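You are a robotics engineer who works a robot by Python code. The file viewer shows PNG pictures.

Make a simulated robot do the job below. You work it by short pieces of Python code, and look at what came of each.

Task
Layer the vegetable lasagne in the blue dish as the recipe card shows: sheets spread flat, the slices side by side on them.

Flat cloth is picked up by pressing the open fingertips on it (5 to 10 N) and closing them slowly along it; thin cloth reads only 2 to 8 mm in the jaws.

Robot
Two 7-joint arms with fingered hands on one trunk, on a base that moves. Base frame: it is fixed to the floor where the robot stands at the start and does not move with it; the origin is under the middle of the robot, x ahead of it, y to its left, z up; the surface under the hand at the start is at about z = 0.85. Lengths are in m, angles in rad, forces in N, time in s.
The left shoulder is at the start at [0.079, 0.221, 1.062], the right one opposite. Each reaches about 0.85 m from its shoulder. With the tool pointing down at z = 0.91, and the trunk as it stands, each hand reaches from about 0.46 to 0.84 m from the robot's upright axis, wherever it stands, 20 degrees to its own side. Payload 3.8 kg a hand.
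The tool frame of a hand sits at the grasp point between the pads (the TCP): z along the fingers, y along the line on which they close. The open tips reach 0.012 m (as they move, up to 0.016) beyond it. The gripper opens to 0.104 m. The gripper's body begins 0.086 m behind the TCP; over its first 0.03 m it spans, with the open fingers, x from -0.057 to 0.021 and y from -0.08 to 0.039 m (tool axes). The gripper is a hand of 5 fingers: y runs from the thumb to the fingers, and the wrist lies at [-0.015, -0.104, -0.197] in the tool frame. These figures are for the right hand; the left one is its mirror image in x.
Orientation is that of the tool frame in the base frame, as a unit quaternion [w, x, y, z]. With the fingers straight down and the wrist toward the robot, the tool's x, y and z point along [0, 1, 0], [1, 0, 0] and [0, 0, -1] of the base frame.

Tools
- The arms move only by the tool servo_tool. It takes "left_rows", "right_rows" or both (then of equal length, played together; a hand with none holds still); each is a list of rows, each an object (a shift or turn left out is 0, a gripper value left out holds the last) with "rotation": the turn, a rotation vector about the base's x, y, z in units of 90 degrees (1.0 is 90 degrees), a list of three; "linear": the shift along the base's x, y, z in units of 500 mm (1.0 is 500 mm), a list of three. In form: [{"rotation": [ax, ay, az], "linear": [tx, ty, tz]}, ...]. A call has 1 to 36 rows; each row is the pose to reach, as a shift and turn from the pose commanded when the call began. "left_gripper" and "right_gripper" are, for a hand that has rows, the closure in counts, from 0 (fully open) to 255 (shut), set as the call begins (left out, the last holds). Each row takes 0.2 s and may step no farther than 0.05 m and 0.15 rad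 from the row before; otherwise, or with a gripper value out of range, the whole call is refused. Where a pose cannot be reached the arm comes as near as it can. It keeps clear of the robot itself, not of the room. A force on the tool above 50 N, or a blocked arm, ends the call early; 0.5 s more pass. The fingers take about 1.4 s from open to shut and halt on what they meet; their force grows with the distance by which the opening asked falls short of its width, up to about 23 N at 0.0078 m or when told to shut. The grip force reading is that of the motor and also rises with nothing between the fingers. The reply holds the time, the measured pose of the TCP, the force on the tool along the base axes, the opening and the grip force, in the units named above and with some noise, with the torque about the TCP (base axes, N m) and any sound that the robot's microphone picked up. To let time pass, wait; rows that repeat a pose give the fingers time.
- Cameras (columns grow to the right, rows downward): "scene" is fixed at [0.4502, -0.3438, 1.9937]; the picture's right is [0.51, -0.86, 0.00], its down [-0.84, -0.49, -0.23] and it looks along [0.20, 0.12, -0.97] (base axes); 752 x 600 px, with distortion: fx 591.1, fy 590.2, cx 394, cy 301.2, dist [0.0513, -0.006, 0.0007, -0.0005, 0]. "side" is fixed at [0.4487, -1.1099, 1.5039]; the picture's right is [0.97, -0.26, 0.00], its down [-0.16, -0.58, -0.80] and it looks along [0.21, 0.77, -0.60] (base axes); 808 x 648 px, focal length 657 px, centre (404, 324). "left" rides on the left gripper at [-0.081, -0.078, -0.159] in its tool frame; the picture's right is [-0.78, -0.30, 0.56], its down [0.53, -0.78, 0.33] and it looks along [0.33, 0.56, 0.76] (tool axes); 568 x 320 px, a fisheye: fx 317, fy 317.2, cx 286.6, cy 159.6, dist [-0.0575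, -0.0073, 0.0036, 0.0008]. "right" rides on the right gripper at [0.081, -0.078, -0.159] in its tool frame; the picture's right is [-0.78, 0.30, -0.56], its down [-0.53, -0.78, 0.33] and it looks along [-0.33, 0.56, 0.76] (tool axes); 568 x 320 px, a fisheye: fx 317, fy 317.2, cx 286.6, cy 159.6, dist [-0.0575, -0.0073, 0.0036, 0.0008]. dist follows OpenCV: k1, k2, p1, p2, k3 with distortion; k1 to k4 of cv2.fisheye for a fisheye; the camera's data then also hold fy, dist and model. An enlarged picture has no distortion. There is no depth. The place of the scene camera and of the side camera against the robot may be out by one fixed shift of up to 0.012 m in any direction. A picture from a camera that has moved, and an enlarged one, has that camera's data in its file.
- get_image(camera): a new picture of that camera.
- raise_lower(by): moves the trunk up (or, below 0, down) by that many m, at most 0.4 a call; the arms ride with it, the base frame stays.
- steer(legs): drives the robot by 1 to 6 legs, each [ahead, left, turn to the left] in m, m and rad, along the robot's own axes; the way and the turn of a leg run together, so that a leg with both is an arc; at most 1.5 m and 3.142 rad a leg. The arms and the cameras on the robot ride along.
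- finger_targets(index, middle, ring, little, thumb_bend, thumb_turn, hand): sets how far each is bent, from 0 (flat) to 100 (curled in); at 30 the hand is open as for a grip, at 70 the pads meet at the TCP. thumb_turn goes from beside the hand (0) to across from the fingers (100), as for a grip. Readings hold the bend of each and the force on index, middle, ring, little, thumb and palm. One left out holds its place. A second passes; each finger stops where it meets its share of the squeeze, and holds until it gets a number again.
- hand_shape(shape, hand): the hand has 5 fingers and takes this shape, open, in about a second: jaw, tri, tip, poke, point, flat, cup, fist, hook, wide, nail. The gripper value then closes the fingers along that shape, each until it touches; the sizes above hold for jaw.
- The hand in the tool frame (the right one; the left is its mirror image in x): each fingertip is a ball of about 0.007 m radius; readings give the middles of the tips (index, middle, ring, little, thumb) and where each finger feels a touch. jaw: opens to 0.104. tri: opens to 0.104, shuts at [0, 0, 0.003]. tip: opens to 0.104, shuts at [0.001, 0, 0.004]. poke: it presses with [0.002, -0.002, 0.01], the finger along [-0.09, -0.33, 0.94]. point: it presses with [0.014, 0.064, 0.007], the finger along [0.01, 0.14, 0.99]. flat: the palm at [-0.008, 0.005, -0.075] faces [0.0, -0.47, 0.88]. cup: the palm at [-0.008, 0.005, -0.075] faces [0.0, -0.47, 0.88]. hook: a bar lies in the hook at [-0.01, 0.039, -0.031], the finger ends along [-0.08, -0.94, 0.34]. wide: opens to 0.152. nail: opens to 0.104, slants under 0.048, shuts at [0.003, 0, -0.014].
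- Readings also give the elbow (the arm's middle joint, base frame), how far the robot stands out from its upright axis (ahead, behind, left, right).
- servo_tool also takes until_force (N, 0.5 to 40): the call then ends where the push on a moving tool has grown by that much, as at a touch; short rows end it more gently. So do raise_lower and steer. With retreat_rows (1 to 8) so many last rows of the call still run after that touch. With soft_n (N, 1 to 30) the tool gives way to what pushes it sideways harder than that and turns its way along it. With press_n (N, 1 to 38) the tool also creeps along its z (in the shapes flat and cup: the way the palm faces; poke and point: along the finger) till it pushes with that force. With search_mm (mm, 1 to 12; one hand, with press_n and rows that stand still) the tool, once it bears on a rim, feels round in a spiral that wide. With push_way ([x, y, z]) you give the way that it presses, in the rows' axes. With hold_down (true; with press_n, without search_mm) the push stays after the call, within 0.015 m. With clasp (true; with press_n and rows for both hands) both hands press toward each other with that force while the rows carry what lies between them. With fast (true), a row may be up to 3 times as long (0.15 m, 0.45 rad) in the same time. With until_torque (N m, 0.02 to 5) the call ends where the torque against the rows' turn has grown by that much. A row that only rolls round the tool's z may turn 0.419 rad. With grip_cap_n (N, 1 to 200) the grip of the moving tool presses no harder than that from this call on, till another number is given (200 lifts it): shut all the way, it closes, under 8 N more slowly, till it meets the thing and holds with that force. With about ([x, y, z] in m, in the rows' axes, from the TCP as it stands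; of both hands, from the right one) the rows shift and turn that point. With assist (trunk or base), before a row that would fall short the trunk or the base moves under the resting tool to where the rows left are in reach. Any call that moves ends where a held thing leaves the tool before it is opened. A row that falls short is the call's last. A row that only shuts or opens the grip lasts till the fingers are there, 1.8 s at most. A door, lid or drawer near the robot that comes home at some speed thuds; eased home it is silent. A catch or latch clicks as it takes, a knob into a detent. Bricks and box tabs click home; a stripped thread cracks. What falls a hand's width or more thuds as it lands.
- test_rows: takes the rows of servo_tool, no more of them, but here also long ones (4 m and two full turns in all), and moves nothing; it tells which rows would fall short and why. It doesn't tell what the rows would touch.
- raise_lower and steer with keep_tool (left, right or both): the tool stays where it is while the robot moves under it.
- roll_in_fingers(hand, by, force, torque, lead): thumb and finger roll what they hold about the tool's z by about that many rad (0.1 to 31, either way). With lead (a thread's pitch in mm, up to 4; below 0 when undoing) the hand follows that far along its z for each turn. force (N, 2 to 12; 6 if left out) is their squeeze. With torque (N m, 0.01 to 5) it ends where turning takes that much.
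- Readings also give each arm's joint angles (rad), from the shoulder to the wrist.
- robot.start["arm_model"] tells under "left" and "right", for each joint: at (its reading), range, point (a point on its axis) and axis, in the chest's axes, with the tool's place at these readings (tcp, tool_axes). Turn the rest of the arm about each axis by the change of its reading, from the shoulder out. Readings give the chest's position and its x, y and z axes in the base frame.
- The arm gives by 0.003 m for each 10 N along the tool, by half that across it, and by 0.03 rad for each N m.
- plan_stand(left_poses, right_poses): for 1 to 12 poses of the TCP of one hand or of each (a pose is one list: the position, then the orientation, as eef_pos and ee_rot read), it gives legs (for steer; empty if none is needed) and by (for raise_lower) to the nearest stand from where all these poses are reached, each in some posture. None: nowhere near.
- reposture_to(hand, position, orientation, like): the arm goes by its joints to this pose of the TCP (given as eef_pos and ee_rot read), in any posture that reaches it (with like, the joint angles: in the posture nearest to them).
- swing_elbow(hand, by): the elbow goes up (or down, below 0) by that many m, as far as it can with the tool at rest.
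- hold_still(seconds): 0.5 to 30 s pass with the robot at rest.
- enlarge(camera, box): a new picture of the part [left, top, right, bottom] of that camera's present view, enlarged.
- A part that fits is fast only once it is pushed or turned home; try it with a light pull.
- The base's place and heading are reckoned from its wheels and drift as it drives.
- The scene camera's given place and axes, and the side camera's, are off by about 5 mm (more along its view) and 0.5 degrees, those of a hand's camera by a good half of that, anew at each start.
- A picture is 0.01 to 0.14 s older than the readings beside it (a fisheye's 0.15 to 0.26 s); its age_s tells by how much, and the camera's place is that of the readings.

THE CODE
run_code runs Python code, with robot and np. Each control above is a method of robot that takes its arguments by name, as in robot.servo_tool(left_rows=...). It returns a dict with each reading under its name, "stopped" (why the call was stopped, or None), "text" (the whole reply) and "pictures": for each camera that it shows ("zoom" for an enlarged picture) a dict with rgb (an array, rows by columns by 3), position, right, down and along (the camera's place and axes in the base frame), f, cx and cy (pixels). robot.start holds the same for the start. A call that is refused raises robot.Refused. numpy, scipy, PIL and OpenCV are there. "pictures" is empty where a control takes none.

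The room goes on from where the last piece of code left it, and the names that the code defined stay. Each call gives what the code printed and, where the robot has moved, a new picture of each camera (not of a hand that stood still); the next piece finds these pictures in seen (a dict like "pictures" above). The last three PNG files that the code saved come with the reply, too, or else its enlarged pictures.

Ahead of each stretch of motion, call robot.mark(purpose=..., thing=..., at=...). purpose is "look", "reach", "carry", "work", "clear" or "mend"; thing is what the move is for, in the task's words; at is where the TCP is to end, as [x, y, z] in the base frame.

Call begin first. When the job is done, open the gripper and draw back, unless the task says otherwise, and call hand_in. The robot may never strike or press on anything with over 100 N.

Request:
begin()

```text
The code runs in /workdir/runs/start0.
time_s: 0.0
left_eef_pos: [0.5825, 0.1281, 1.0579]
left_ee_rot: [0.0, 0.707, 0.707, 0.0]
left_wrist_force: [-0.9, -1.1, 0.8]
left_wrist_torque: [0.02, -0.01, -0.01]
left_grip_width: 0.1039
left_grasp_force: 0.1
left_shape: jaw
left_bend: [30.0, 30.0, 30.0, 30.0, 30.0, 97.0]
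left_finger forces: [0.1, 0.0, 0.0, 0.0, 0.1, 0.0]
left_fingertips: [[-0.0054, 0.0586, 0.0033], [0.011, 0.0596, 0.0042], [0.0282, 0.0595, 0.0001], [0.0433, 0.0564, -0.0197], [-0.0001, -0.0598, 0.0013]]
left_joint angles: [1.536, 0.408, -0.599, 1.723, 0.726, -2.009, 0.684]
left_elbow: [0.3475, 0.3217, 1.0091]
right_eef_pos: [0.4633, -0.3383, 1.1624]
right_ee_rot: [0.0, 0.707, 0.707, 0.0]
right_wrist_force: [0.4, 0.3, -0.1]
right_wrist_torque: [-0.02, 0.0, 0.0]
right_grip_width: 0.1033
right_grasp_force: 0.1
right_shape: jaw
right_bend: [30.0, 30.0, 30.0, 30.0, 30.0, 97.0]
right_finger forces: [0.0, 0.1, 0.0, 0.0, 0.0, 0.0]
right_fingertips: [[0.0065, 0.0582, 0.0025], [-0.0107, 0.0586, 0.0042], [-0.0275, 0.059, 0.0003], [-0.043, 0.0564, -0.0186], [-0.0005, -0.0586, 0.0024]]
right_joint angles: [0.328, 2.037, 0.548, 1.817, 1.936, -1.419, 0.466]
right_elbow: [0.0917, -0.4767, 1.209]
trunk travel left (down, up): [-0.15, 0.306]
robot x, y, heading: [0.0001, -0.0011, 0.001]
stands out: [0.659, 0.316, 0.397, 0.552]
chest position: [0.0399, 0.0002, 1.0709]
chest axes: [[0.97, 0.0, -0.243], [0.0, 1.0, 0.0001], [0.243, -0.0001, 0.97]]
at 0 s; pictures: scene, right, left, side
```

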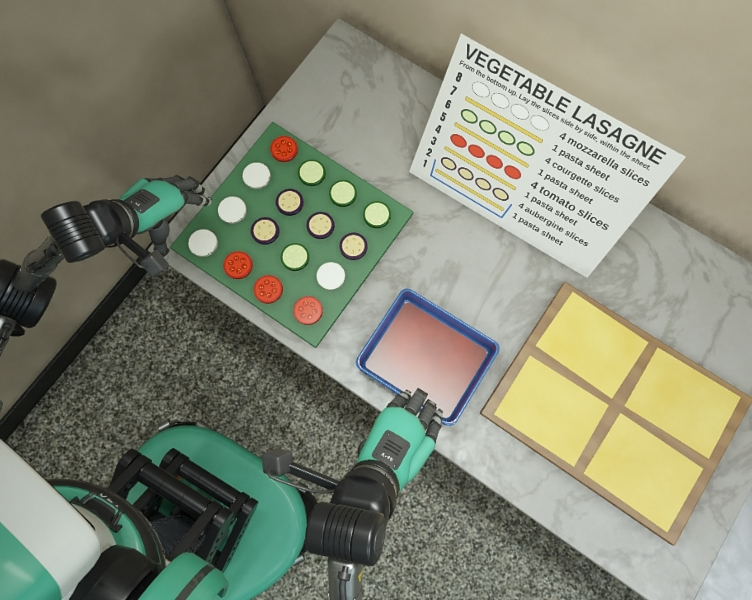

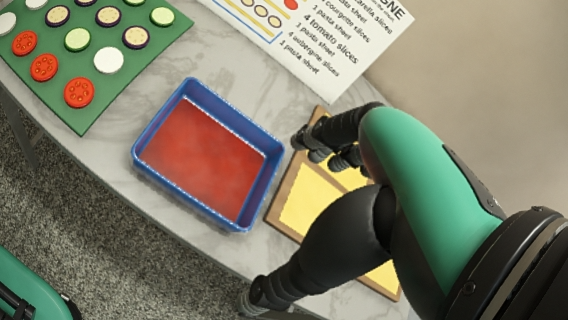

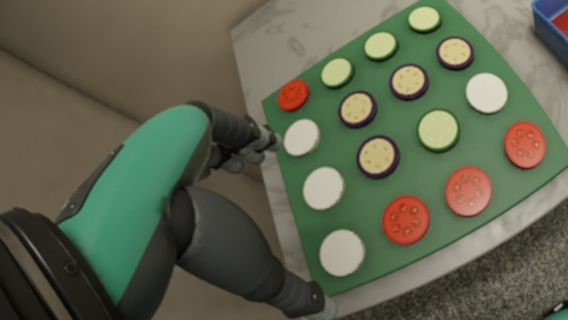

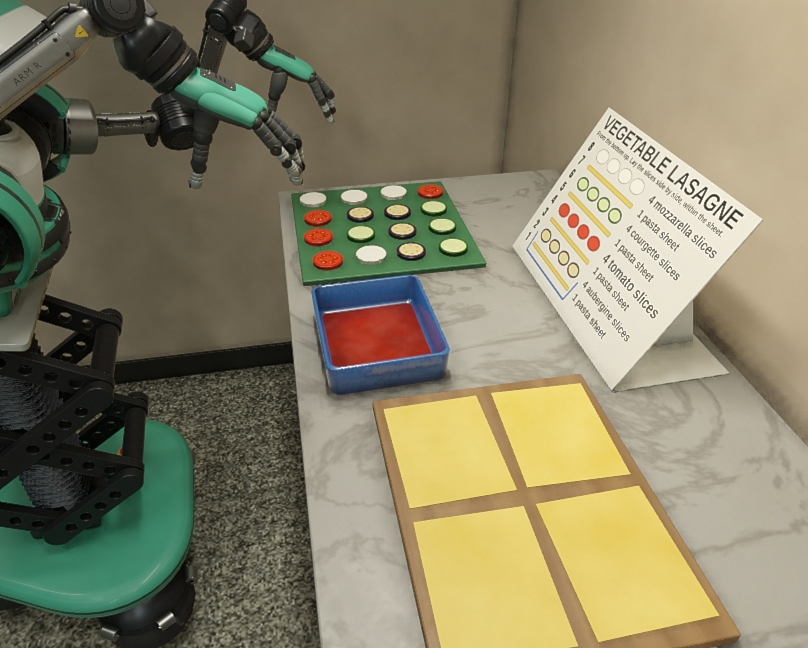

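```python
import numpy as np, cv2
from PIL import Image
print(robot.start.keys())
print({k:(v if k!='rgb' else v.shape) for k,v in robot.start['pictures']['scene'].items()})
print(robot.start['arm_model'])
r=robot.enlarge(camera='scene',box=[400,20,700,290]); Image.fromarray(r['pictures']['zoom']['rgb']).save('card.png')
print({k:(v if k!='rgb' else v.shape) for k,v in r['pictures']['zoom'].items()})
r=robot.enlarge(camera='scene',box=[160,110,430,360]); Image.fromarray(r['pictures']['zoom']['rgb']).save('tray.png'); ztray=r['pictures']['zoom']
r=robot.enlarge(camera='side',box=[280,160,500,410]); Image.fromarray(r['pictures']['zoom']['rgb']).save('side1.png'); zside=r['pictures']['zoom']
```

```text
dict_keys(['stopped', 'text', 'time_s', 'left_eef_pos', 'left_ee_rot', 'left_wrist_force', 'left_wrist_torque', 'left_grip_width', 'left_grasp_force', 'left_shape', 'left_bend', 'left_finger forces', 'left_fingertips', 'left_joint angles', 'left_elbow', 'right_eef_pos', 'right_ee_rot', 'right_wrist_force', 'right_wrist_torque', 'right_grip_width', 'right_grasp_force', 'right_shape', 'right_bend', 'right_finger forces', 'right_fingertips', 'right_joint angles', 'right_elbow', 'trunk travel left (down, up)', 'robot x, y, heading', 'stands out', 'chest position', 'chest axes', 'pictures', 'arm_model'])
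{'position': array([ 0.4502, -0.3438,  1.9937]), 'right': array([ 0.5081, -0.8613,  0.    ]), 'down': array([-0.8387, -0.4948, -0.2275]), 'along': array([ 0.1959,  0.1156, -0.9738]), 'f': 591.1, 'cx': 394.0, 'cy': 301.2, 'fy': 590.2, 'dist': array([ 0.0513, -0.006 ,  0.0007, -0.0005,  0.    ]), 'model': 'radial', 'age_s': 0.116, 'rgb': (600, 752, 3)}
{'left': {'at': [1.53537, 0.40876, -0.59935, 1.72316, 0.72606, -2.00922, 0.68365], 'range': [[-1.15192, 2.96706], [-0.40143, 2.56563], [-2.56563, 2.56563], [0.03491, 2.51327], [-2.86234, 2.86234], [-2.00713, 2.00713], [-3.00197, 3.00197]], 'point': [[0.0396, 0.1521, 0.0002], [0.0396, 0.2212, 0.0002], [0.12, 0.256, -0.0026], [0.3149, 0.3219, 0.015], [0.3545, 0.2712, 0.103], [0.3793, 0.1437, 0.2843], [0.422, 0.1437, 0.2497]], 'axis': [[0.0, -1.0, 0.0001], [0.0351, 0.0001, 0.9994], [-0.9171, -0.3974, 0.0322], [0.3082, -0.7578, -0.5752], [-0.111, 0.5718, -0.8128], [-0.3969, -0.7753, -0.4913], [-0.7778, -0.0001, 0.6285]], 'slides': [False, False, False, False, False, False, False], 'tcp': [0.5285, 0.1287, 0.1183], 'tool_axes': [[-0.0001, 1.0, 0.0], [0.97, 0.0001, 0.243], [0.243, 0.0, -0.97]]}, 'right': {'at': [0.32847, 2.03593, 0.54856, 1.81706, 1.93627, -1.41895, 0.46653], 'range': [[-1.15192, 2.96706], [-0.40143, 2.56563], [-2.56563, 2.56563], [0.03491, 2.51327], [-2.86234, 2.86234], [-2.00713, 2.00713], [-3.00197, 3.00197]], 'point': [[0.0396, -0.152, 0.0002], [0.0396, -0.221, 0.0002], [0.0269, -0.2993, 0.0374], [0.0168, -0.4751, 0.1454], [0.0879, -0.4524, 0.2248], [0.2379, -0.3532, 0.3567], [0.2807, -0.3532, 0.3222]], 'axis': [[0.0, -1.0, 0.0001], [-0.9464, 0.0, -0.3229], [-0.1449, -0.8937, 0.4246], [-0.7398, 0.3828, 0.5533], [0.6725, 0.4448, 0.5915], [0.2828, -0.8931, 0.3499], [0.7777, 0.0, -0.6286]], 'slides': [False, False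, False, False, False, False, False], 'tcp': [0.3871, -0.3382, 0.1908], 'tool_axes': [[-0.0001, 1.0, -0.0002], [0.9701, 0.0001, 0.2428], [0.2428, -0.0001, -0.9701]]}}
{'position': array([ 0.4502, -0.3438,  1.9937]), 'right': array([ 0.5081, -0.8613,  0.    ]), 'down': array([-0.8387, -0.4948, -0.2275]), 'along': array([ 0.1959,  0.1156, -0.9738]), 'f': 1323.1, 'cx': 30.8, 'cy': 624.0, 'age_s': 0.116, 'rgb': (599, 752, 3)}
at 0 s; pictures: card.png, tray.png, side1.png
```

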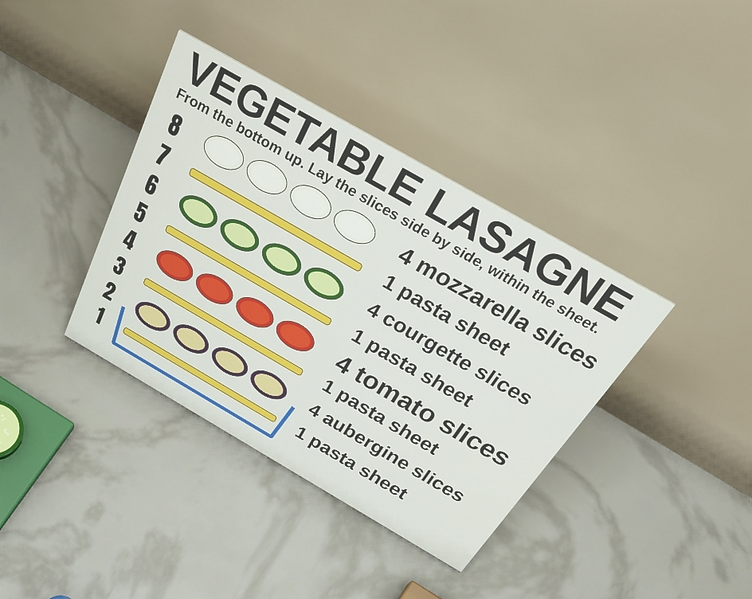

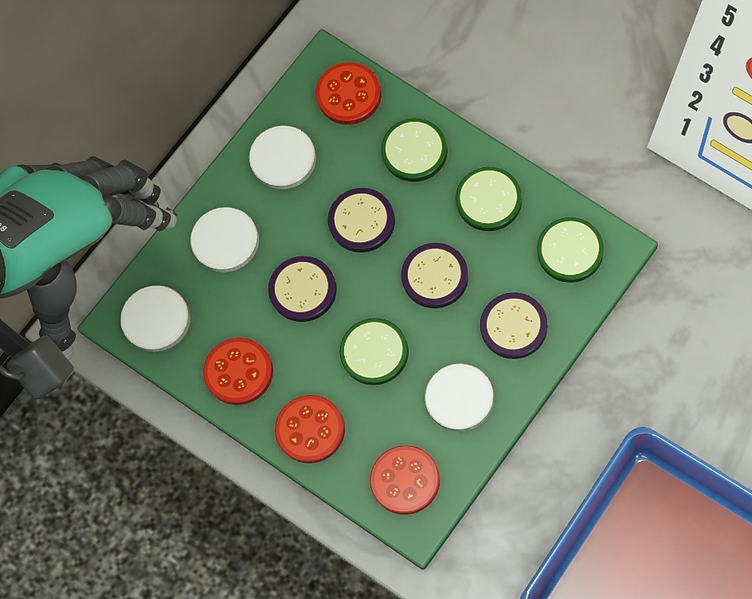

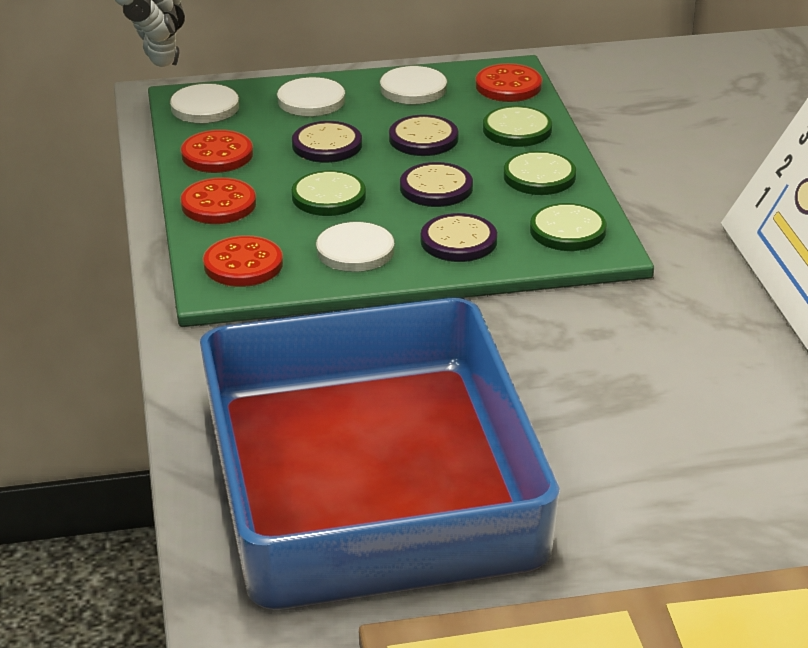

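```python
from scipy.spatial.transform import Rotation as Rot
from scipy.optimize import least_squares
np.set_printoptions(precision=4,suppress=True)
def ray(c,u,v):
    fx=c['f'];fy=c.get('fy',fx)
    K=np.array([[fx,0,c['cx']],[0,fy,c['cy']],[0,0,1.]])
    p=np.array([[[u,v]]],float)
    if 'dist' in c and c.get('dist') is not None:
        if c.get('model')=='fisheye':
            x,y=cv2.fisheye.undistortPoints(p,K,np.array(c['dist'],float).reshape(4,1))[0,0]
        else:
            x,y=cv2.undistortPoints(p,K,np.array(c['dist'],float))[0,0]
    else:
        x,y=(u-c['cx'])/fx,(v-c['cy'])/fy
    d=np.array(c['right'])*x+np.array(c['down'])*y+np.array(c['along'])
    return np.array(c['position'],float),d/np.linalg.norm(d)
def proj(c,P):
    P=np.atleast_2d(np.array(P,float))-c['position']
    Q=np.stack([P@c['right'],P@c['down'],P@c['along']],1)
    fx=c['f'];fy=c.get('fy',fx)
    K=np.array([[fx,0,c['cx']],[0,fy,c['cy']],[0,0,1.]])
    if c.get('dist') is not None:
        if c.get('model')=='fisheye':
            o=cv2.fisheye.projectPoints(Q.reshape(-1,1,3),np.zeros(3),np.zeros(3),K,np.array(c['dist'],float).reshape(4,1))[0]
        else:
            o=cv2.projectPoints(Q,np.zeros(3),np.zeros(3),K,np.array(c['dist'],float))[0]
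        return o.reshape(-1,2)
    return np.stack([Q[:,0]/Q[:,2]*fx+c['cx'],Q[:,1]/Q[:,2]*fy+c['cy']],1)
def onz(c,u,v,z):
    o,d=ray(c,u,v); return o+d*(z-o[2])/d[2]
def tri(*obs):
    A=np.zeros((3,3));b=np.zeros(3);rs=[]
    for c,u,v in obs:
        o,d=ray(c,u,v);M=np.eye(3)-np.outer(d,d);A+=M;b+=M@o;rs.append((o,M))
    P=np.linalg.solve(A,b)
    return P,[round(float(np.linalg.norm(M@(P-o))),4) for o,M in rs]
def zoom(cam,box,name=None):
    z=robot.enlarge(camera=cam,box=box)['pictures']['zoom']
    if name: Image.fromarray(z['rgb']).save(name)
    return z
S0=robot.start['pictures']
for k in S0: print(k,{kk:(v if kk!='rgb' else v.shape) for kk,v in S0[k].items()})
zdish=zoom('scene',[340,270,520,440],'dish.png')
zsheet=zoom('scene',[470,270,752,560],'sheets.png')
zsheet2=zoom('side',[360,360,760,648],'sheets2.png')
```

```text
scene {'position': array([ 0.4502, -0.3438,  1.9937]), 'right': array([ 0.5081, -0.8613,  0.    ]), 'down': array([-0.8387, -0.4948, -0.2275]), 'along': array([ 0.1959,  0.1156, -0.9738]), 'f': 591.1, 'cx': 394.0, 'cy': 301.2, 'fy': 590.2, 'dist': array([ 0.0513, -0.006 ,  0.0007, -0.0005,  0.    ]), 'model': 'radial', 'age_s': 0.116, 'rgb': (600, 752, 3)}
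right {'position': array([ 0.3854, -0.2563,  1.3226]), 'right': array([ 0.2958, -0.7776,  0.5549]), 'down': array([-0.7783, -0.533 , -0.3319]), 'along': array([ 0.5538, -0.3336, -0.7629]), 'f': 317.0, 'cx': 286.6, 'cy': 159.6, 'fy': 317.2, 'dist': array([-0.0575, -0.0073,  0.0036,  0.0008]), 'model': 'fisheye', 'age_s': 0.166, 'rgb': (320, 568, 3)}
left {'position': array([0.5046, 0.0475, 1.2155]), 'right': array([-0.2949, -0.7756, -0.5581]), 'down': array([-0.7769,  0.5347, -0.3325]), 'along': array([ 0.5563,  0.3355, -0.7602]), 'f': 317.0, 'cx': 286.6, 'cy': 159.6, 'fy': 317.2, 'dist': array([-0.0575, -0.0073,  0.0036,  0.0008]), 'model': 'fisheye', 'age_s': 0.203, 'rgb': (320, 568, 3)}
side {'position': array([ 0.4487, -1.1099,  1.5039]), 'right': array([ 0.9655, -0.2605,  0.    ]), 'down': array([-0.1559, -0.5779, -0.8011]), 'along': array([ 0.2087,  0.7734, -0.5986]), 'f': 656.9, 'cx': 404.0, 'cy': 324.0, 'age_s': 0.117, 'rgb': (648, 808, 3)}
at 0 s; pictures: dish.png, sheets.png, sheets2.png
```

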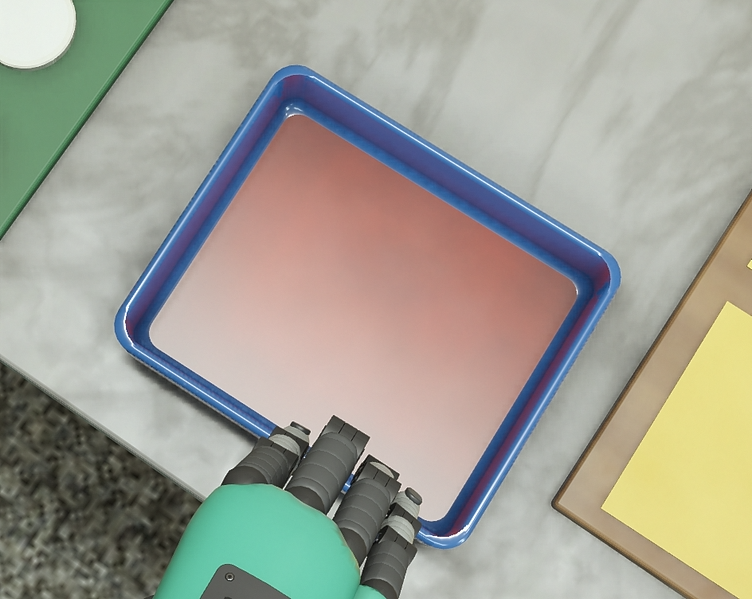

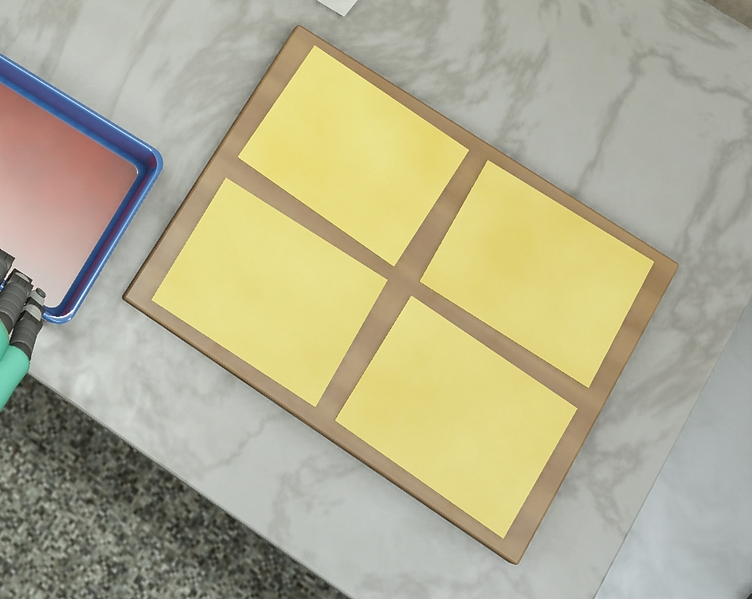

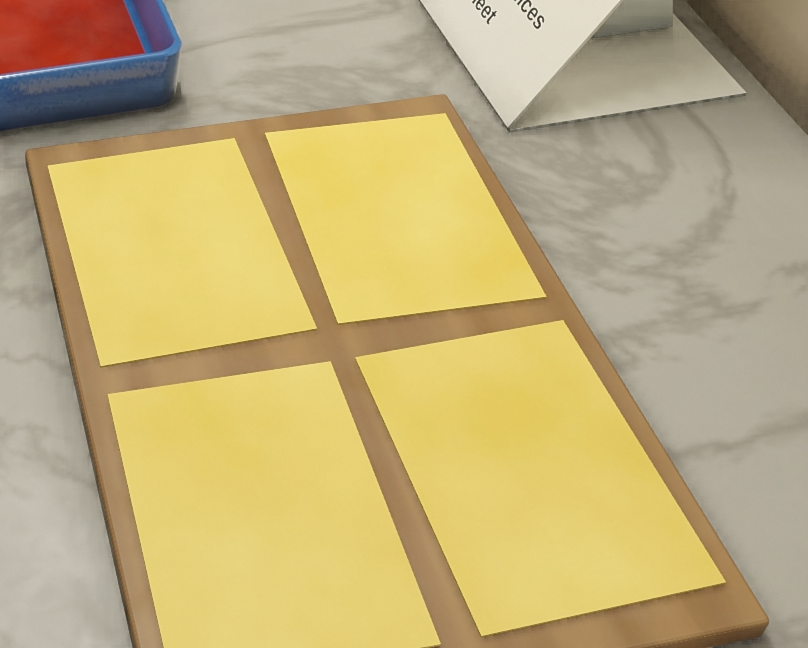

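```python
shc={'A':[((226,178),(235,138)),((152,301),(48,165)),((316,406),(101,366)),((388,280),(317,328))],
'B':[((314,45),(445,113)),((238,157),(265,132)),((392,266),(338,323)),((469,151),(546,297))],
'C':[((412,295),(331,361)),((336,419),(108,394)),((503,540),None),((577,408),(440,645))],
'D':[((487,160),(564,320)),((420,283),(355,357)),((589,387),(482,636)),((654,262),(726,582))]}
for k,v in shc.items():
    for a,b in v:
        if b: print(k,tri((zsheet,*a),(zsheet2,*b)))
        else: print(k,onz(zsheet,*a,0.862))
sl={'T1':((348,91),(508,78),(293,94)),'M1':((282,155),(413,81),(301,137)),'M2':((224,237),(311,93),(323,187)),'M3':((154,316),(204,99),(342,252)),
'C1':((414,148),(517,122),(337,71)),'A1':((361,217),(423,131),(357,107)),'A2':((301,286),(326,137),(378,155)),'T2':((237,369),(216,146),(405,218)),
'C2':((488,197),(539,168),(380,44)),'A3':((434,273),(436,179),(408,80)),'C3':((373,349),(328,188),(438,129)),'T3':((309,427),(218,195),(468,190)),
'C4':((570,247),(568,221),(424,18)),'A4':((513,323),(458,232),(455,51)),'M4':((459,396),(355,241),(487,91)),'T4':((405,479),(243,256),(526,144))}
for k,(a,b,c) in sl.items():
    print(k,tri((ztray,*a),(zside,*b)),tri((ztray,*a),(S0['left'],*c)),tri((zside,*b),(S0['left'],*c)))
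print('tray corners')
for a,b in [((321,30),(536,56)),((78,328),(149,88)),((425,567),(179,315)),((657,243),(653,268))]:
    print(tri((ztray,*a),(zside,*b)))
print('dish rim')
for a,b in [((292,70),(466,301)),((120,327),(205,335)),((455,543),(250,539)),((615,268),(555,492))]:
    print(tri((zdish,*a),(zside,*b)))
print('sauce')
for a,b in [((293,115),(457,372)),((150,338),(230,401))]:
    print(tri((zdish,*a),(zside,*b)))
```

```text
A (array([ 0.7176, -0.4872,  0.8773]), [0.0032, 0.0032])
A (array([ 0.5864, -0.481 ,  0.879 ]), [0.0036, 0.0036])
A (array([ 0.5785, -0.6473,  0.8782]), [0.0022, 0.0022])
A (array([ 0.7086, -0.6542,  0.8781]), [0.0022, 0.0022])
B (array([ 0.8703, -0.5005,  0.8761]), [0.0027, 0.0027])
B (array([ 0.7398, -0.4876,  0.878 ]), [0.0028, 0.0028])
B (array([ 0.7225, -0.6526,  0.8761]), [0.0026, 0.0026])
B (array([ 0.8518, -0.6677,  0.8769]), [0.0021, 0.0021])
C (array([ 0.7073, -0.6784,  0.8782]), [0.0019, 0.0019])
C (array([ 0.5773, -0.6671,  0.8787]), [0.002, 0.002])
C [ 0.5601 -0.8411  0.862 ]
C (array([ 0.6919, -0.8445,  0.8783]), [0.0012, 0.0012])
D (array([ 0.8531, -0.6857,  0.8764]), [0.0023, 0.0023])
D (array([ 0.7208, -0.6799,  0.8789]), [0.0025, 0.0025])
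D (array([ 0.7132, -0.846 ,  0.8789]), [0.001, 0.001])
D (array([ 0.8431, -0.8527,  0.8783]), [0.0011, 0.0011])
T1 (array([0.8414, 0.1451, 0.8829]), [0.0046, 0.0046]) (array([0.834 , 0.1425, 0.8912]), [0.0007, 0.0007]) (array([0.8456, 0.1464, 0.882 ]), [0.0013, 0.0013])
M1 (array([0.7634, 0.1612, 0.8826]), [0.0046, 0.0046]) (array([0.7554, 0.1565, 0.8956]), [0.0009, 0.0009]) (array([0.7677, 0.1625, 0.882 ]), [0.0009, 0.0009])
M2 (array([0.677 , 0.1621, 0.8824]), [0.0045, 0.0045]) (array([0.6677, 0.1517, 0.9081]), [0.001, 0.001]) (array([0.6814, 0.1612, 0.8833]), [0.0001, 0.0001])
M3 (array([0.59  , 0.1725, 0.8833]), [0.0044, 0.0044]) (array([0.5796, 0.1483, 0.939 ]), [0.0017, 0.0017]) (array([0.5947, 0.1697, 0.8851]), [0.0007, 0.0007])
C1 (array([0.8258, 0.0687, 0.8815]), [0.0045, 0.0045]) (array([0.8195, 0.068 , 0.8895]), [0.0019, 0.0019]) (array([0.8304, 0.0703, 0.8809]), [0.0007, 0.0007])
A1 (array([0.7498, 0.0736, 0.8815]), [0.004, 0.004]) (array([0.7439, 0.0715, 0.8932]), [0.0022, 0.0022]) (array([0.754 , 0.0741, 0.8818]), [0.0001, 0.0001])
A2 (array([0.6732, 0.0832, 0.8819]), [0.0041, 0.0041]) (array([0.6673, 0.0787, 0.8994]), [0.0024, 0.0024]) (array([0.6774, 0.0822, 0.8829]), [0.0004, 0.0004])
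T2 (array([0.5867, 0.0882, 0.8833]), [0.0042, 0.0042]) (array([0.5845, 0.0836, 0.9032]), [0.0051, 0.0051]) (array([0.5925, 0.0885, 0.8839]), [0.0017, 0.0017])
C2 (array([ 0.8197, -0.0087,  0.8812]), [0.0043, 0.0043]) (array([ 0.8155, -0.0072,  0.8869]), [0.0032, 0.0032]) (array([ 0.8249, -0.0061,  0.8803]), [0.0001, 0.0001])
A3 (array([ 0.739 , -0.0057,  0.8817]), [0.0042, 0.0042]) (array([ 0.7361, -0.0041,  0.8872]), [0.0038, 0.0038]) (array([ 0.7441, -0.0028,  0.8807]), [0.0001, 0.0001])
C3 (array([0.6576, 0.0024, 0.8816]), [0.004, 0.004]) (array([0.6559, 0.0033, 0.888 ]), [0.0042, 0.0042]) (array([0.6625, 0.0044, 0.8811]), [0.0006, 0.0006])
T3 (array([0.5757, 0.0109, 0.8831]), [0.0042, 0.0042]) (array([0.5766, 0.0121, 0.8856]), [0.0055, 0.0055]) (array([0.5815, 0.0132, 0.8823]), [0.0013, 0.0013])
C4 (array([ 0.8159, -0.0911,  0.8813]), [0.0039, 0.0039]) (array([ 0.8145, -0.0881,  0.8813]), [0.0034, 0.0034]) (array([ 0.8207, -0.0873,  0.8791]), [0.0006, 0.0006])
A4 (array([ 0.7348, -0.0847,  0.881 ]), [0.0037, 0.0037]) (array([ 0.7338, -0.0824,  0.8834]), [0.004, 0.004]) (array([ 0.7397, -0.0819,  0.88  ]), [0.0004, 0.0004])
M4 (array([ 0.6595, -0.0796,  0.8822]), [0.0042, 0.0042]) (array([ 0.6597, -0.0771,  0.8835]), [0.0051, 0.0051]) (array([ 0.6652, -0.0763,  0.881 ]), [0.0008, 0.0008])
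T4 (array([ 0.579 , -0.0787,  0.8821]), [0.0042, 0.0042]) (array([ 0.5803, -0.0765,  0.8789]), [0.0053, 0.0053]) (array([ 0.5845, -0.0751,  0.8803]), [0.0008, 0.0008])
tray corners
(array([0.8832, 0.2017, 0.8724]), [0.0058, 0.0058])
(array([0.5507, 0.2252, 0.8737]), [0.0045, 0.0045])
(array([ 0.5267, -0.1287,  0.8732]), [0.0034, 0.0034])
(array([ 0.8603, -0.1498,  0.8689]), [0.0039, 0.0039])
dish rim
(array([ 0.7013, -0.2246,  0.9142]), [0.0033, 0.0033])
(array([ 0.5357, -0.2165,  0.9122]), [0.0018, 0.0018])
(array([ 0.5283, -0.42  ,  0.9148]), [0.002, 0.002])
(array([ 0.6953, -0.4238,  0.9139]), [0.0037, 0.0037])
sauce
(array([ 0.6919, -0.2328,  0.8657]), [0.0048, 0.0048])
(array([ 0.5443, -0.2284,  0.8676]), [0.0037, 0.0037])
at 0 s; pictures: none, as the robot has not moved
```

```python
zh=zoom('side',[150,40,350,200],'hand.png')
zs2=zoom('side',[300,200,435,290],'sl.png')
zh2=zoom('scene',[90,130,240,290],'hand2.png')
for nm,a,b in [('card bl',(410,172),(513,246)),('card br',(588,277),(613,390)),('card tl',(461,33),(609,107)),('card tr',(686,158),(762,218))]:
    print(nm,tri((S0['scene'],*a),(S0['side'],*b)))
print('table edge',onz(S0['scene'],165,258,0.86),onz(S0['scene'],640,598,0.86),onz(S0['side'],279,192,0.86),onz(S0['side'],318,640,0.86))
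for z in (0.2,0.25,0.3):
    print('base front',z,onz(S0['scene'],270,470,z),onz(S0['side'],195,500,z))
```

```text
card bl (array([ 0.934 , -0.1   ,  0.8665]), [0.0044, 0.0044])
card br (array([ 0.9165, -0.5149,  0.8647]), [0.0026, 0.0026])
card tl (array([ 1.0854, -0.1028,  1.1216]), [0.0037, 0.0037])
card tr (array([ 1.0639, -0.521 ,  1.1218]), [0.0022, 0.0022])
table edge [0.5232 0.2277 0.86  ] [ 0.4399 -0.8446  0.86  ] [0.5315 0.2718 0.86  ] [ 0.4535 -0.7634  0.86  ]
base front 0.2 [ 0.1944 -0.0769  0.2   ] [0.2238 0.0148 0.2   ]
base front 0.25 [ 0.2015 -0.0844  0.25  ] [ 0.2324 -0.0284  0.25  ]
base front 0.3 [ 0.2087 -0.0918  0.3   ] [ 0.2411 -0.0715  0.3   ]
at 0 s; pictures: hand.png, sl.png, hand2.png
```

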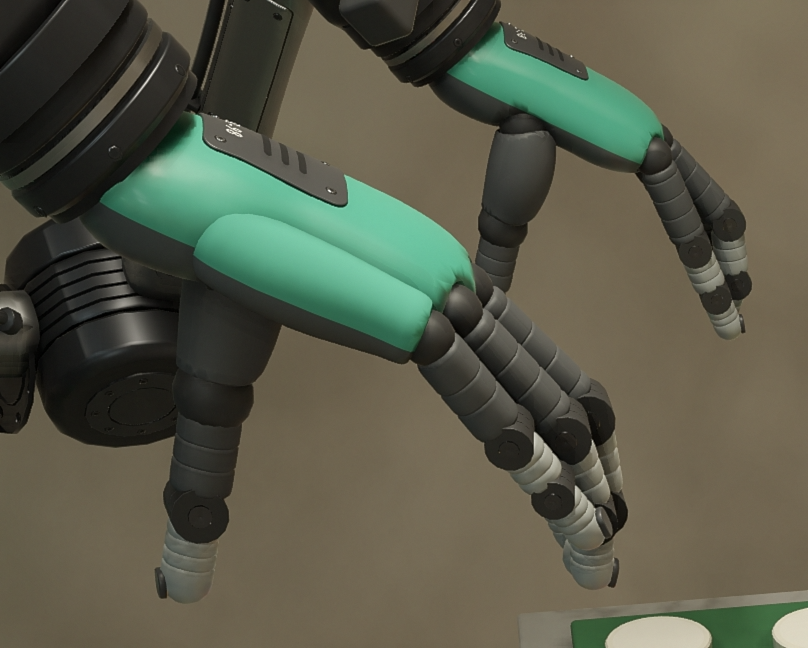

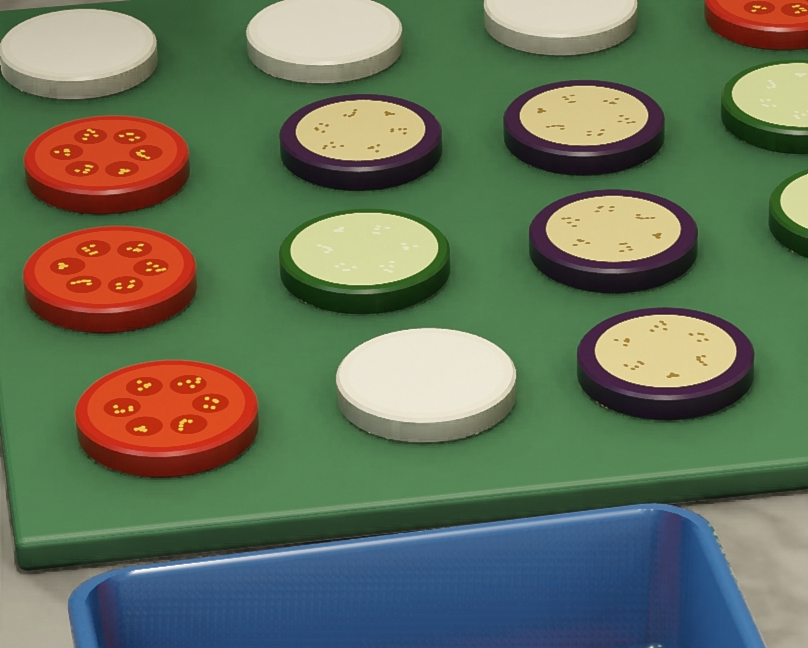

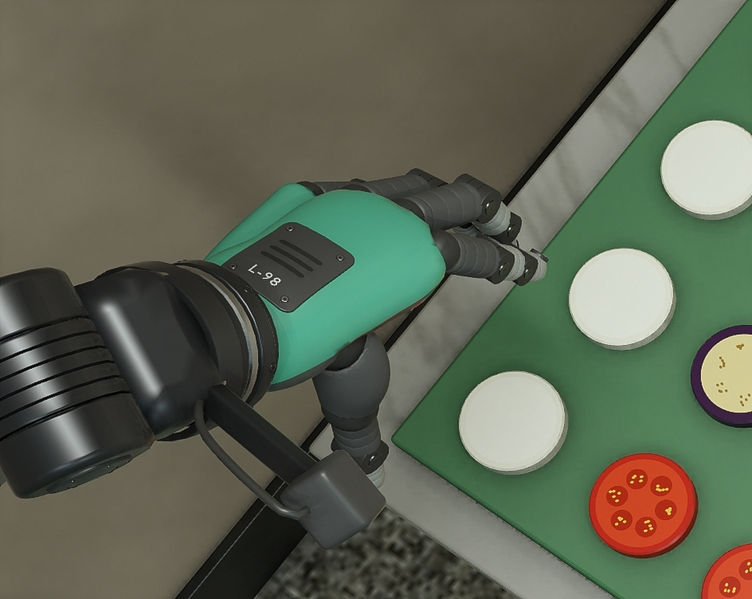

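```python
zr1=zoom('right',[0,0,220,140],'r1.png')
zr2=zoom('right',[110,60,420,310],'r2.png')
zl1=zoom('left',[250,0,568,310],'l1.png')
for z in (zr1,zr2,zl1): print({k:(v if k!='rgb' else v.shape) for k,v in z.items()})
```

```text
{'position': array([ 0.3854, -0.2563,  1.3226]), 'right': array([ 0.2958, -0.7776,  0.5549]), 'down': array([-0.7783, -0.533 , -0.3319]), 'along': array([ 0.5538, -0.3336, -0.7629]), 'f': 359.4, 'cx': 644.7, 'cy': 474.5, 'age_s': 0.166, 'rgb': (568, 568, 3)}
{'position': array([ 0.3854, -0.2563,  1.3226]), 'right': array([ 0.2958, -0.7776,  0.5549]), 'down': array([-0.7783, -0.533 , -0.3319]), 'along': array([ 0.5538, -0.3336, -0.7629]), 'f': 463.5, 'cx': 333.8, 'cy': 229.4, 'age_s': 0.166, 'rgb': (568, 568, 3)}
{'position': array([0.5046, 0.0475, 1.2155]), 'right': array([-0.2949, -0.7756, -0.5581]), 'down': array([-0.7769,  0.5347, -0.3325]), 'along': array([ 0.5563,  0.3355, -0.7602]), 'f': 306.2, 'cx': 42.1, 'cy': 296.3, 'age_s': 0.203, 'rgb': (568, 568, 3)}
at 0 s; pictures: r1.png, r2.png, l1.png
```

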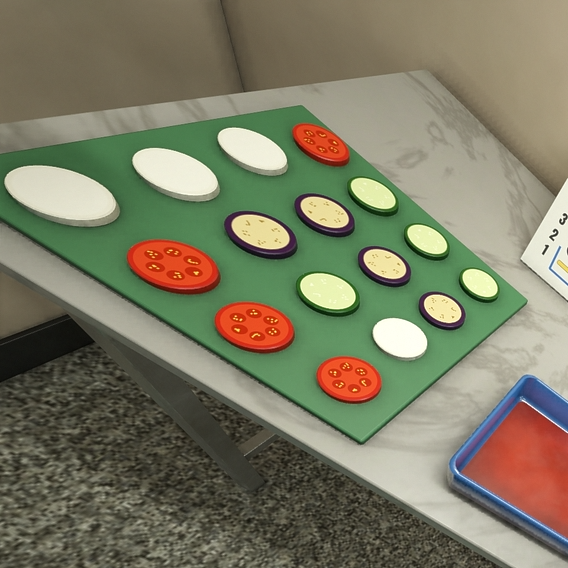

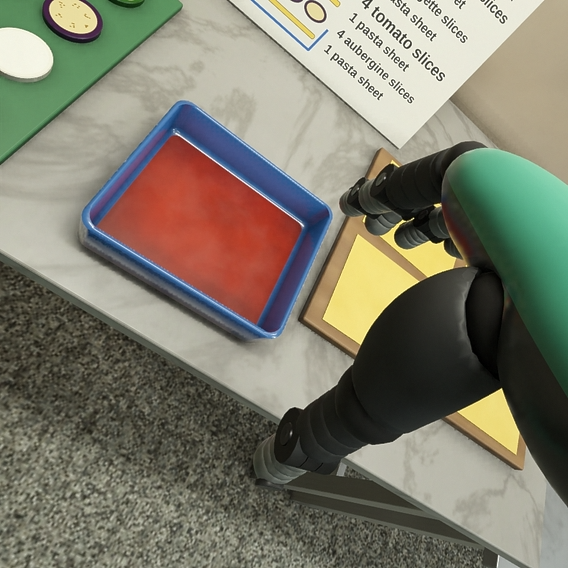

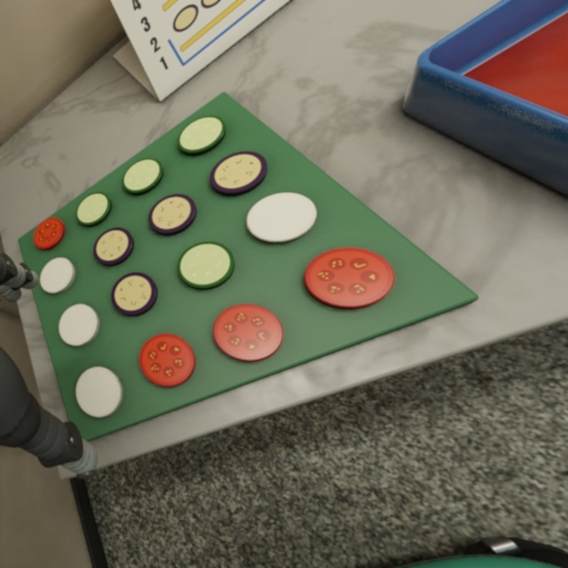

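```python
def qR(q): return Rot.from_quat([q[1],q[2],q[3],q[0]])
def Rq(R):
    x,y,z,w=R.as_quat(); return [w,x,y,z]
OBS=[] # (name, camkey, cam, u, v, sigma)
for k,(a,b,c) in sl.items():
    OBS+= [(k,'scene',ztray,*a,1.0),(k,'side',zside,*b,1.0)]
for k,p in dict(M3=(59,192),M2=(174,172),M1=(252,149),T1=(321,142),T2=(172,263),A2=(260,232),A1=(325,213),C1=(373,194),T3=(254,324),C3=(328,291),A3=(385,264),C2=(427,240),T4=(350,377),M4=(401,337),A4=(442,309),C4=(480,283)).items():
    OBS.append((k,'right',zr1,*p,4 if k in('M3','M2','T2') else 2))
for k,p in dict(T1=(48,232),M1=(56,274),M2=(78,324),M3=(98,391),C1=(93,208),A1=(113,245),A2=(133,293),T2=(166,360),C2=(142,174),A3=(172,213),C3=(205,264),T3=(247,332),C4=(201,133),A4=(238,171),M4=(281,215),T4=(348,276)).items():
    OBS.append((k,'left',zl1,*p,1.5))
for k,v in shc.items():
    for i,(a,b) in enumerate(v):
        OBS.append((f's{k}{i}','scene',zsheet,*a,1.0))
        if b: OBS.append((f's{k}{i}','side',zsheet2,*b,1.0))
OBS+=[('sA1','right',zr2,322,319,1),('sA0','right',zr2,358,235,1.5),('sC2','right',zr2,516,455,1.5)]
OBS+=[('cbl','right',zr1,520,259,1),('cbl','left',zl1,161,100,1),('cbl','side',zside,722,224,1.5),('cbl','scene',ztray,648,149,1.5),
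('cbr','right',zr2,399,148,1),('cbr','side',zsheet2,509,127,1.5),('cbr','scene',zsheet,344,16,1.5),
('ctl','scene',S0['scene'],461,33,1),('ctl','side',S0['side'],609,107,1),('ctr','scene',S0['scene'],686,158,1),('ctr','side',S0['side'],762,218,1)]
for i,(a,b,c) in enumerate([((292,70),(466,301),(183,103)),((120,327),(205,335),(85,218)),((455,543),(250,539),(273,335)),((615,268),(555,492),(330,213))]):
    OBS+=[(f'rim{i}','scene',zdish,*a,4),(f'rim{i}','side',zside,*b,4),(f'rim{i}','right',zr2,*c,2.5)]
st=robot.start
def tipw(r,h,i): return np.array(r[h+'_eef_pos'])+qR(r[h+'_ee_rot']).apply(r[h+'_fingertips'][i])
FIX={'rth':tipw(st,'right',4),'lix':tipw(st,'left',0)}
OBS+=[('rth','side',zh,186,579,4),('lix','side',zh,728,324,4)]
names=sorted({o[0] for o in OBS if o[0] not in FIX})
ck=['scene','side','left','right']
def adj(c,d):
    c=dict(c);R=Rot.from_rotvec(d[3:6]);c['position']=c['position']+d[:3]
    for k in('right','down','along'):c[k]=R.apply(c[k])
    return c
P0={}
for n in names:
    ob=[(o[2],o[3],o[4]) for o in OBS if o[0]==n]
    P0[n]=tri(*ob)[0]
def unpack(x):
    D={k:x[6*i:6*i+6].copy() for i,k in enumerate(ck)}
    sh=x[24:27];zs=x[27:30]
    P={n:x[30+3*i:33+3*i] for i,n in enumerate(names)};P.update(FIX)
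    return D,sh,zs,P
def res(x):
    D,sh,zs,P=unpack(x);r=[]
    for k in ck:
        fx=k in('scene','side')
        r+=list((D[k][:3]-(sh if fx else 0))/(0.004 if fx else 0.002));r+=list(D[k][3:]/(0.006 if fx else 0.004))
    r+=list(sh/0.006)
    for n,k,c,u,v,s in OBS: r+=list((proj(adj(c,D[k]),P[n])[0]-[u,v])/s)
    for n in names:
        if n in sl:r.append((P[n][2]-zs[0])/0.0003)
        elif n[0]=='s':r.append((P[n][2]-zs[1])/0.0003)
        elif n[:3]=='rim':r.append((P[n][2]-zs[2])/0.0003)
    return np.array(r)
x0=np.concatenate([np.zeros(27),[0.882,0.878,0.914]]+[P0[n] for n in names])
so=least_squares(res,x0,loss='soft_l1')
D,sh,zs,PW=unpack(so.x)
print(so.cost,len(so.fun));print(D,sh,zs)
for n in names:print(n,PW[n])
print([(n,k,(proj(adj(c,D[k]),PW[n])[0]-[u,v]).round(1)) for n,k,c,u,v,s in OBS if np.abs(proj(adj(c,D[k]),PW[n])[0]-[u,v]).max()>1.5*s])
```

```text
16.14153651814197 309
{'scene': array([ 0.0063, -0.0046, -0.0058,  0.0031, -0.006 , -0.0022]), 'side': array([ 0.0077, -0.0039, -0.0038, -0.0029, -0.0008,  0.0024]), 'left': array([ 0.0024, -0.0001, -0.001 , -0.0001,  0.0002, -0.0021]), 'right': array([-0.0017,  0.0002,  0.0004, -0.0023,  0.0024,  0.0024])} [ 0.006  -0.0035 -0.004 ] [0.8725 0.869  0.9047]
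A1 [0.7609 0.0742 0.8725]
A2 [0.6839 0.084  0.8725]
A3 [ 0.7501 -0.0054  0.8725]
A4 [ 0.7456 -0.0852  0.8725]
C1 [0.8374 0.0697 0.8725]
C2 [ 0.8312 -0.0085  0.8725]
C3 [0.6682 0.0025 0.8725]
C4 [ 0.8272 -0.0913  0.8725]
M1 [0.775  0.1633 0.8725]
M2 [0.6878 0.1639 0.8725]
M3 [0.6004 0.1747 0.8725]
M4 [ 0.6704 -0.0796  0.8726]
T1 [0.8536 0.1475 0.8726]
T2 [0.597  0.09   0.8725]
T3 [0.586  0.0119 0.8725]
T4 [ 0.5894 -0.0785  0.8725]
cbl [ 0.9461 -0.0986  0.8564]
cbr [ 0.927  -0.5159  0.8564]
ctl [ 1.0962 -0.1041  1.1161]
ctr [ 1.0739 -0.5235  1.1169]
rim0 [ 0.7119 -0.2249  0.9047]
rim1 [ 0.5464 -0.2181  0.9047]
rim2 [ 0.5383 -0.4204  0.9047]
rim3 [ 0.7056 -0.4256  0.9047]
sA0 [ 0.7285 -0.4892  0.869 ]
sA1 [ 0.5971 -0.4821  0.869 ]
sA2 [ 0.5887 -0.6495  0.869 ]
sA3 [ 0.7196 -0.6563  0.869 ]
sB0 [ 0.8815 -0.5026  0.869 ]
sB1 [ 0.751  -0.4891  0.869 ]
sB2 [ 0.7333 -0.6554  0.8689]
sB3 [ 0.8633 -0.6701  0.869 ]
sC0 [ 0.7183 -0.6805  0.869 ]
sC1 [ 0.5875 -0.6691  0.869 ]
sC2 [ 0.5708 -0.8364  0.869 ]
sC3 [ 0.7028 -0.8475  0.869 ]
sD0 [ 0.8645 -0.6883  0.869 ]
sD1 [ 0.7324 -0.6818  0.8691]
sD2 [ 0.7243 -0.8488  0.869 ]
sD3 [ 0.855  -0.8556  0.869 ]
[]
at 0 s; pictures: none, as the robot has not moved
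```

```python
R0=Rot.from_matrix(np.array([[0,1,0],[1,0,0],[0,0,-1.]]).T)
def Rz(deg): return Rot.from_euler('z',deg,degrees=True)*R0
def pose(p,deg): return [float(a) for a in p]+[float(a) for a in Rq(Rz(deg))]
DC=np.mean([PW[f'rim{i}'] for i in range(4)],0);print(DC)
SH={}
for k in 'ABCD':
    c=np.array([PW[f's{k}{i}'] for i in range(4)]);m=c.mean(0);u=(c[0]+c[1]-c[2]-c[3])/2
    SH[k]=(m,np.degrees(np.arctan2(u[1],u[0])),np.linalg.norm(u));print(k,SH[k])
L=[pose(PW[k],-30) for k in('T1','M1','M3','C4','T4','T3')]+[pose([DC[0]+a,DC[1]+b,0.87],-45) for a,b in((.03,-.04),(-.03,.04))]
Rr=[]
for k in 'ABCD':
    m,a,l=SH[k];Rr.append(pose(m+0.035*np.array([np.cos(np.radians(a)),np.sin(np.radians(a)),0])+[0,0,.01],a))
Rr+=[pose([DC[0],DC[1]+0.035,0.87],88),pose([DC[0],DC[1]-0.06,1.02],88)]
print(robot.plan_stand(left_poses=L)['text'])
print(robot.plan_stand(right_poses=Rr)['text'])
try: print(robot.plan_stand(left_poses=L,right_poses=Rr)['text'])
except Exception as e: print(e)
```

```text
[ 0.6255 -0.3222  0.9047]
A (array([ 0.6585, -0.5692,  0.869 ]), np.float64(87.05188288778247), np.float64(0.16750132484889438))
B (array([ 0.8073, -0.5793,  0.869 ]), np.float64(83.85986936397737), np.float64(0.16785627646176415))
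C (array([ 0.6449, -0.7584,  0.869 ]), np.float64(84.49953702863519), np.float64(0.16786468423518217))
D (array([ 0.7941, -0.7686,  0.869 ]), np.float64(86.9958972167899), np.float64(0.16734532088260853))
legs: [[0.15, -0.15, 0.0]]
by: -0.1
legs: [[0.3, -0.375, 0.0]]
by: 0.0
legs: None
by: None
at 0 s; pictures: scene, side
```

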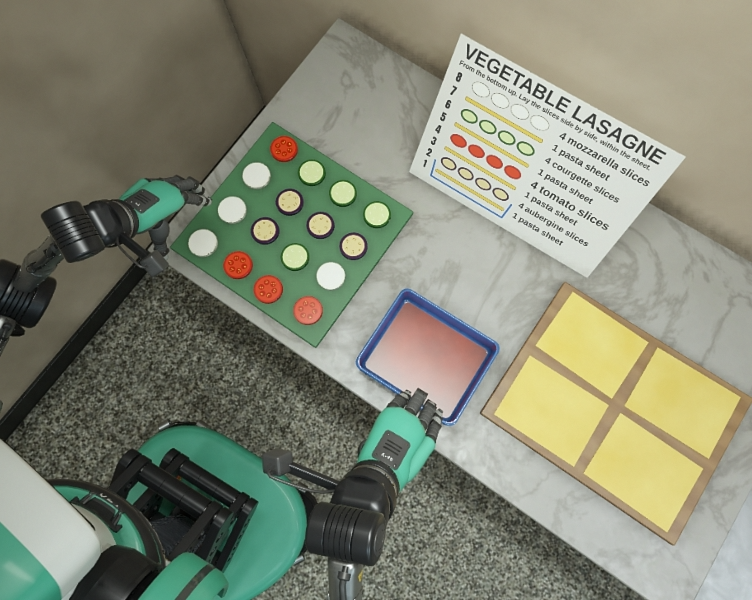

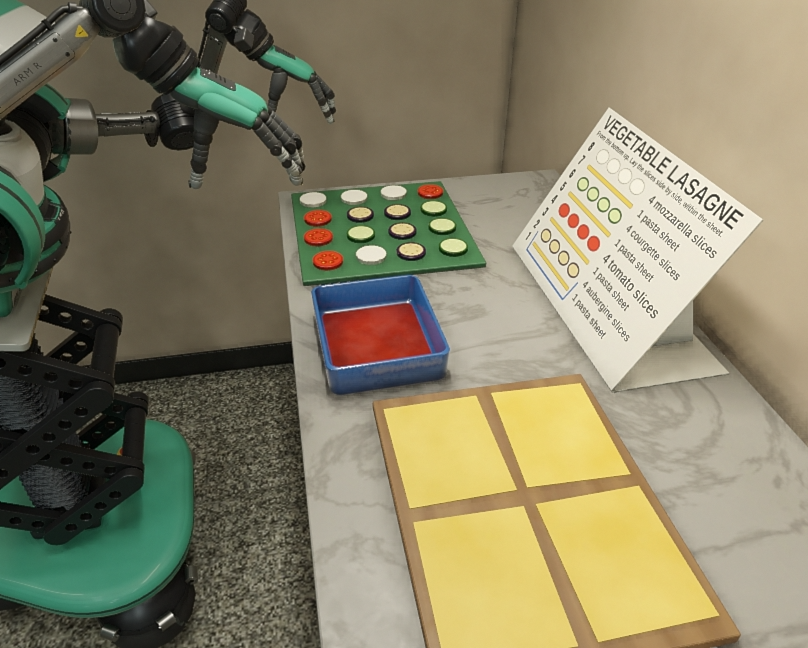

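```python
AM=robot.start['arm_model']
def rod(a,t):
    K=np.array([[0,-a[2],a[1]],[a[2],0,-a[0]],[-a[1],a[0],0]]);return np.eye(3)+np.sin(t)*K+(1-np.cos(t))*K@K
MD={}
for h in('left','right'):
    m=AM[h];ax=np.array(m['axis']);ax/=np.linalg.norm(ax,axis=1)[:,None]
    MD[h]=dict(at=np.array(m['at']),rg=np.array(m['range']),pt=np.array(m['point']),ax=ax,tcp=np.array(m['tcp']),R=Rot.from_matrix(np.array(m['tool_axes']).T).as_matrix())
def fk(h,q):
    m=MD[h];R=np.eye(3);t=np.zeros(3);P=[];A=[]
    for i in range(7):
        P.append(R@m['pt'][i]+t);A.append(R@m['ax'][i])
        Ri=rod(m['ax'][i],q[i]-m['at'][i]);t=t+R@(m['pt'][i]-Ri@m['pt'][i]);R=R@Ri
    return R@m['tcp']+t,R@m['R'],np.array(P),np.array(A)
CP=np.array(st['chest position']);CA=np.array(st['chest axes']).T
p,R,P,A=fk('left',st['left_joint angles']);print(CP+CA@p,st['left_eef_pos'],(CA@R).round(2))
def ik(h,p,R,q0,mg=0.05,it=60):
    m=MD[h];q=np.array(q0,float);lo=m['rg'][:,0]+mg;hi=m['rg'][:,1]-mg;q=np.clip(q,lo,hi)
    for _ in range(it):
        pp,RR,P,A=fk(h,q)
        e=np.r_[p-pp,0.3*Rot.from_matrix(R@RR.T).as_rotvec()]
        if np.linalg.norm(e)<2e-4:return q,0.
        J=np.vstack([np.cross(A,pp-P).T,0.3*A.T]);fr=np.ones(7,bool)
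        for _2 in range(3):
            Jf=J*fr;dq=Jf.T@np.linalg.solve(Jf@Jf.T+2e-4*np.eye(6),e)
            bad=((q<=lo)&(dq<0))|((q>=hi)&(dq>0))
            if not bad.any():break
            fr&=~bad
        dq*=min(1,0.4/max(1e-9,np.abs(dq).max()));q=np.clip(q+dq,lo,hi)
    return q,float(np.linalg.norm(e))
seeds={'left':[MD['left']['at'],np.array([1.0,1.2,-1.2,1.3,0.5,-1.2,0.5]),np.array([1.5,0.8,-1.5,1.3,0,-1,0]),np.array([0.33,2.0,0.5,1.8,-1.9,-1.4,-0.4])],
'right':[MD['right']['at'],np.array([1.536,0.408,0.599,1.723,-0.726,-2.0,-0.684]),np.array([1.2,1.0,1.2,1.3,0,-1,0]),np.array([1.0,1.2,0.5,1.3,1.5,-1.2,0.5])]}
def reach(h,p,R,stand):
    x,y,th,dz=stand;B=Rot.from_euler('z',th,degrees=True).as_matrix()
    cp=np.array([x,y,dz])+B@CP;ca=B@CA
    best=(None,9)
    for s in seeds[h]:
        q,e=ik(h,ca.T@(np.array(p)-cp),ca.T@R.as_matrix(),s)
        if e<best[1]:best=(q,e)
        if e==0:break
    return best
for stand in [(0.15,-0.3,0,0),(0.2,-0.32,0,0),(0.25,-0.33,0,0),(0.2,-0.35,0,0)]:
    print(stand)
    print(' L',[round(reach('left',p[:3],qR(p[3:]),stand)[1],3) for p in L])
    print(' R',[round(reach('right',p[:3],qR(p[3:]),stand)[1],3) for p in Rr])
```

```text
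[0.5813 0.1286 1.0577] [0.5825, 0.1281, 1.0579] [[ 0.  1.  0.]
 [ 1. -0. -0.]
 [-0.  0. -1.]]
(0.15, -0.3, 0, 0)
 L [0.0, 0.0, 0.0, 0.0, 0.0, 0.0, 0.0, 0.0]
 R [0.0, 0.0, 0.0, 0.033, 0.0, 0.0]
(0.2, -0.32, 0, 0)
 L [0.0, 0.0, 0.0, 0.0, 0.017, 0.0, 0.0, 0.0]
 R [0.0, 0.0, 0.0, 0.0, 0.0, 0.0]
(0.25, -0.33, 0, 0)
 L [0.0, 0.0, 0.0, 0.0, 0.05, 0.007, 0.0, 0.034]
 R [0.0, 0.0, 0.0, 0.0, 0.0, 0.0]
(0.2, -0.35, 0, 0)
 L [0.0, 0.0, 0.0, 0.0, 0.007, 0.0, 0.0, 0.001]
 R [0.0, 0.0, 0.0, 0.0, 0.0, 0.0]
at 0 s; pictures: none, as the robot has not moved
```

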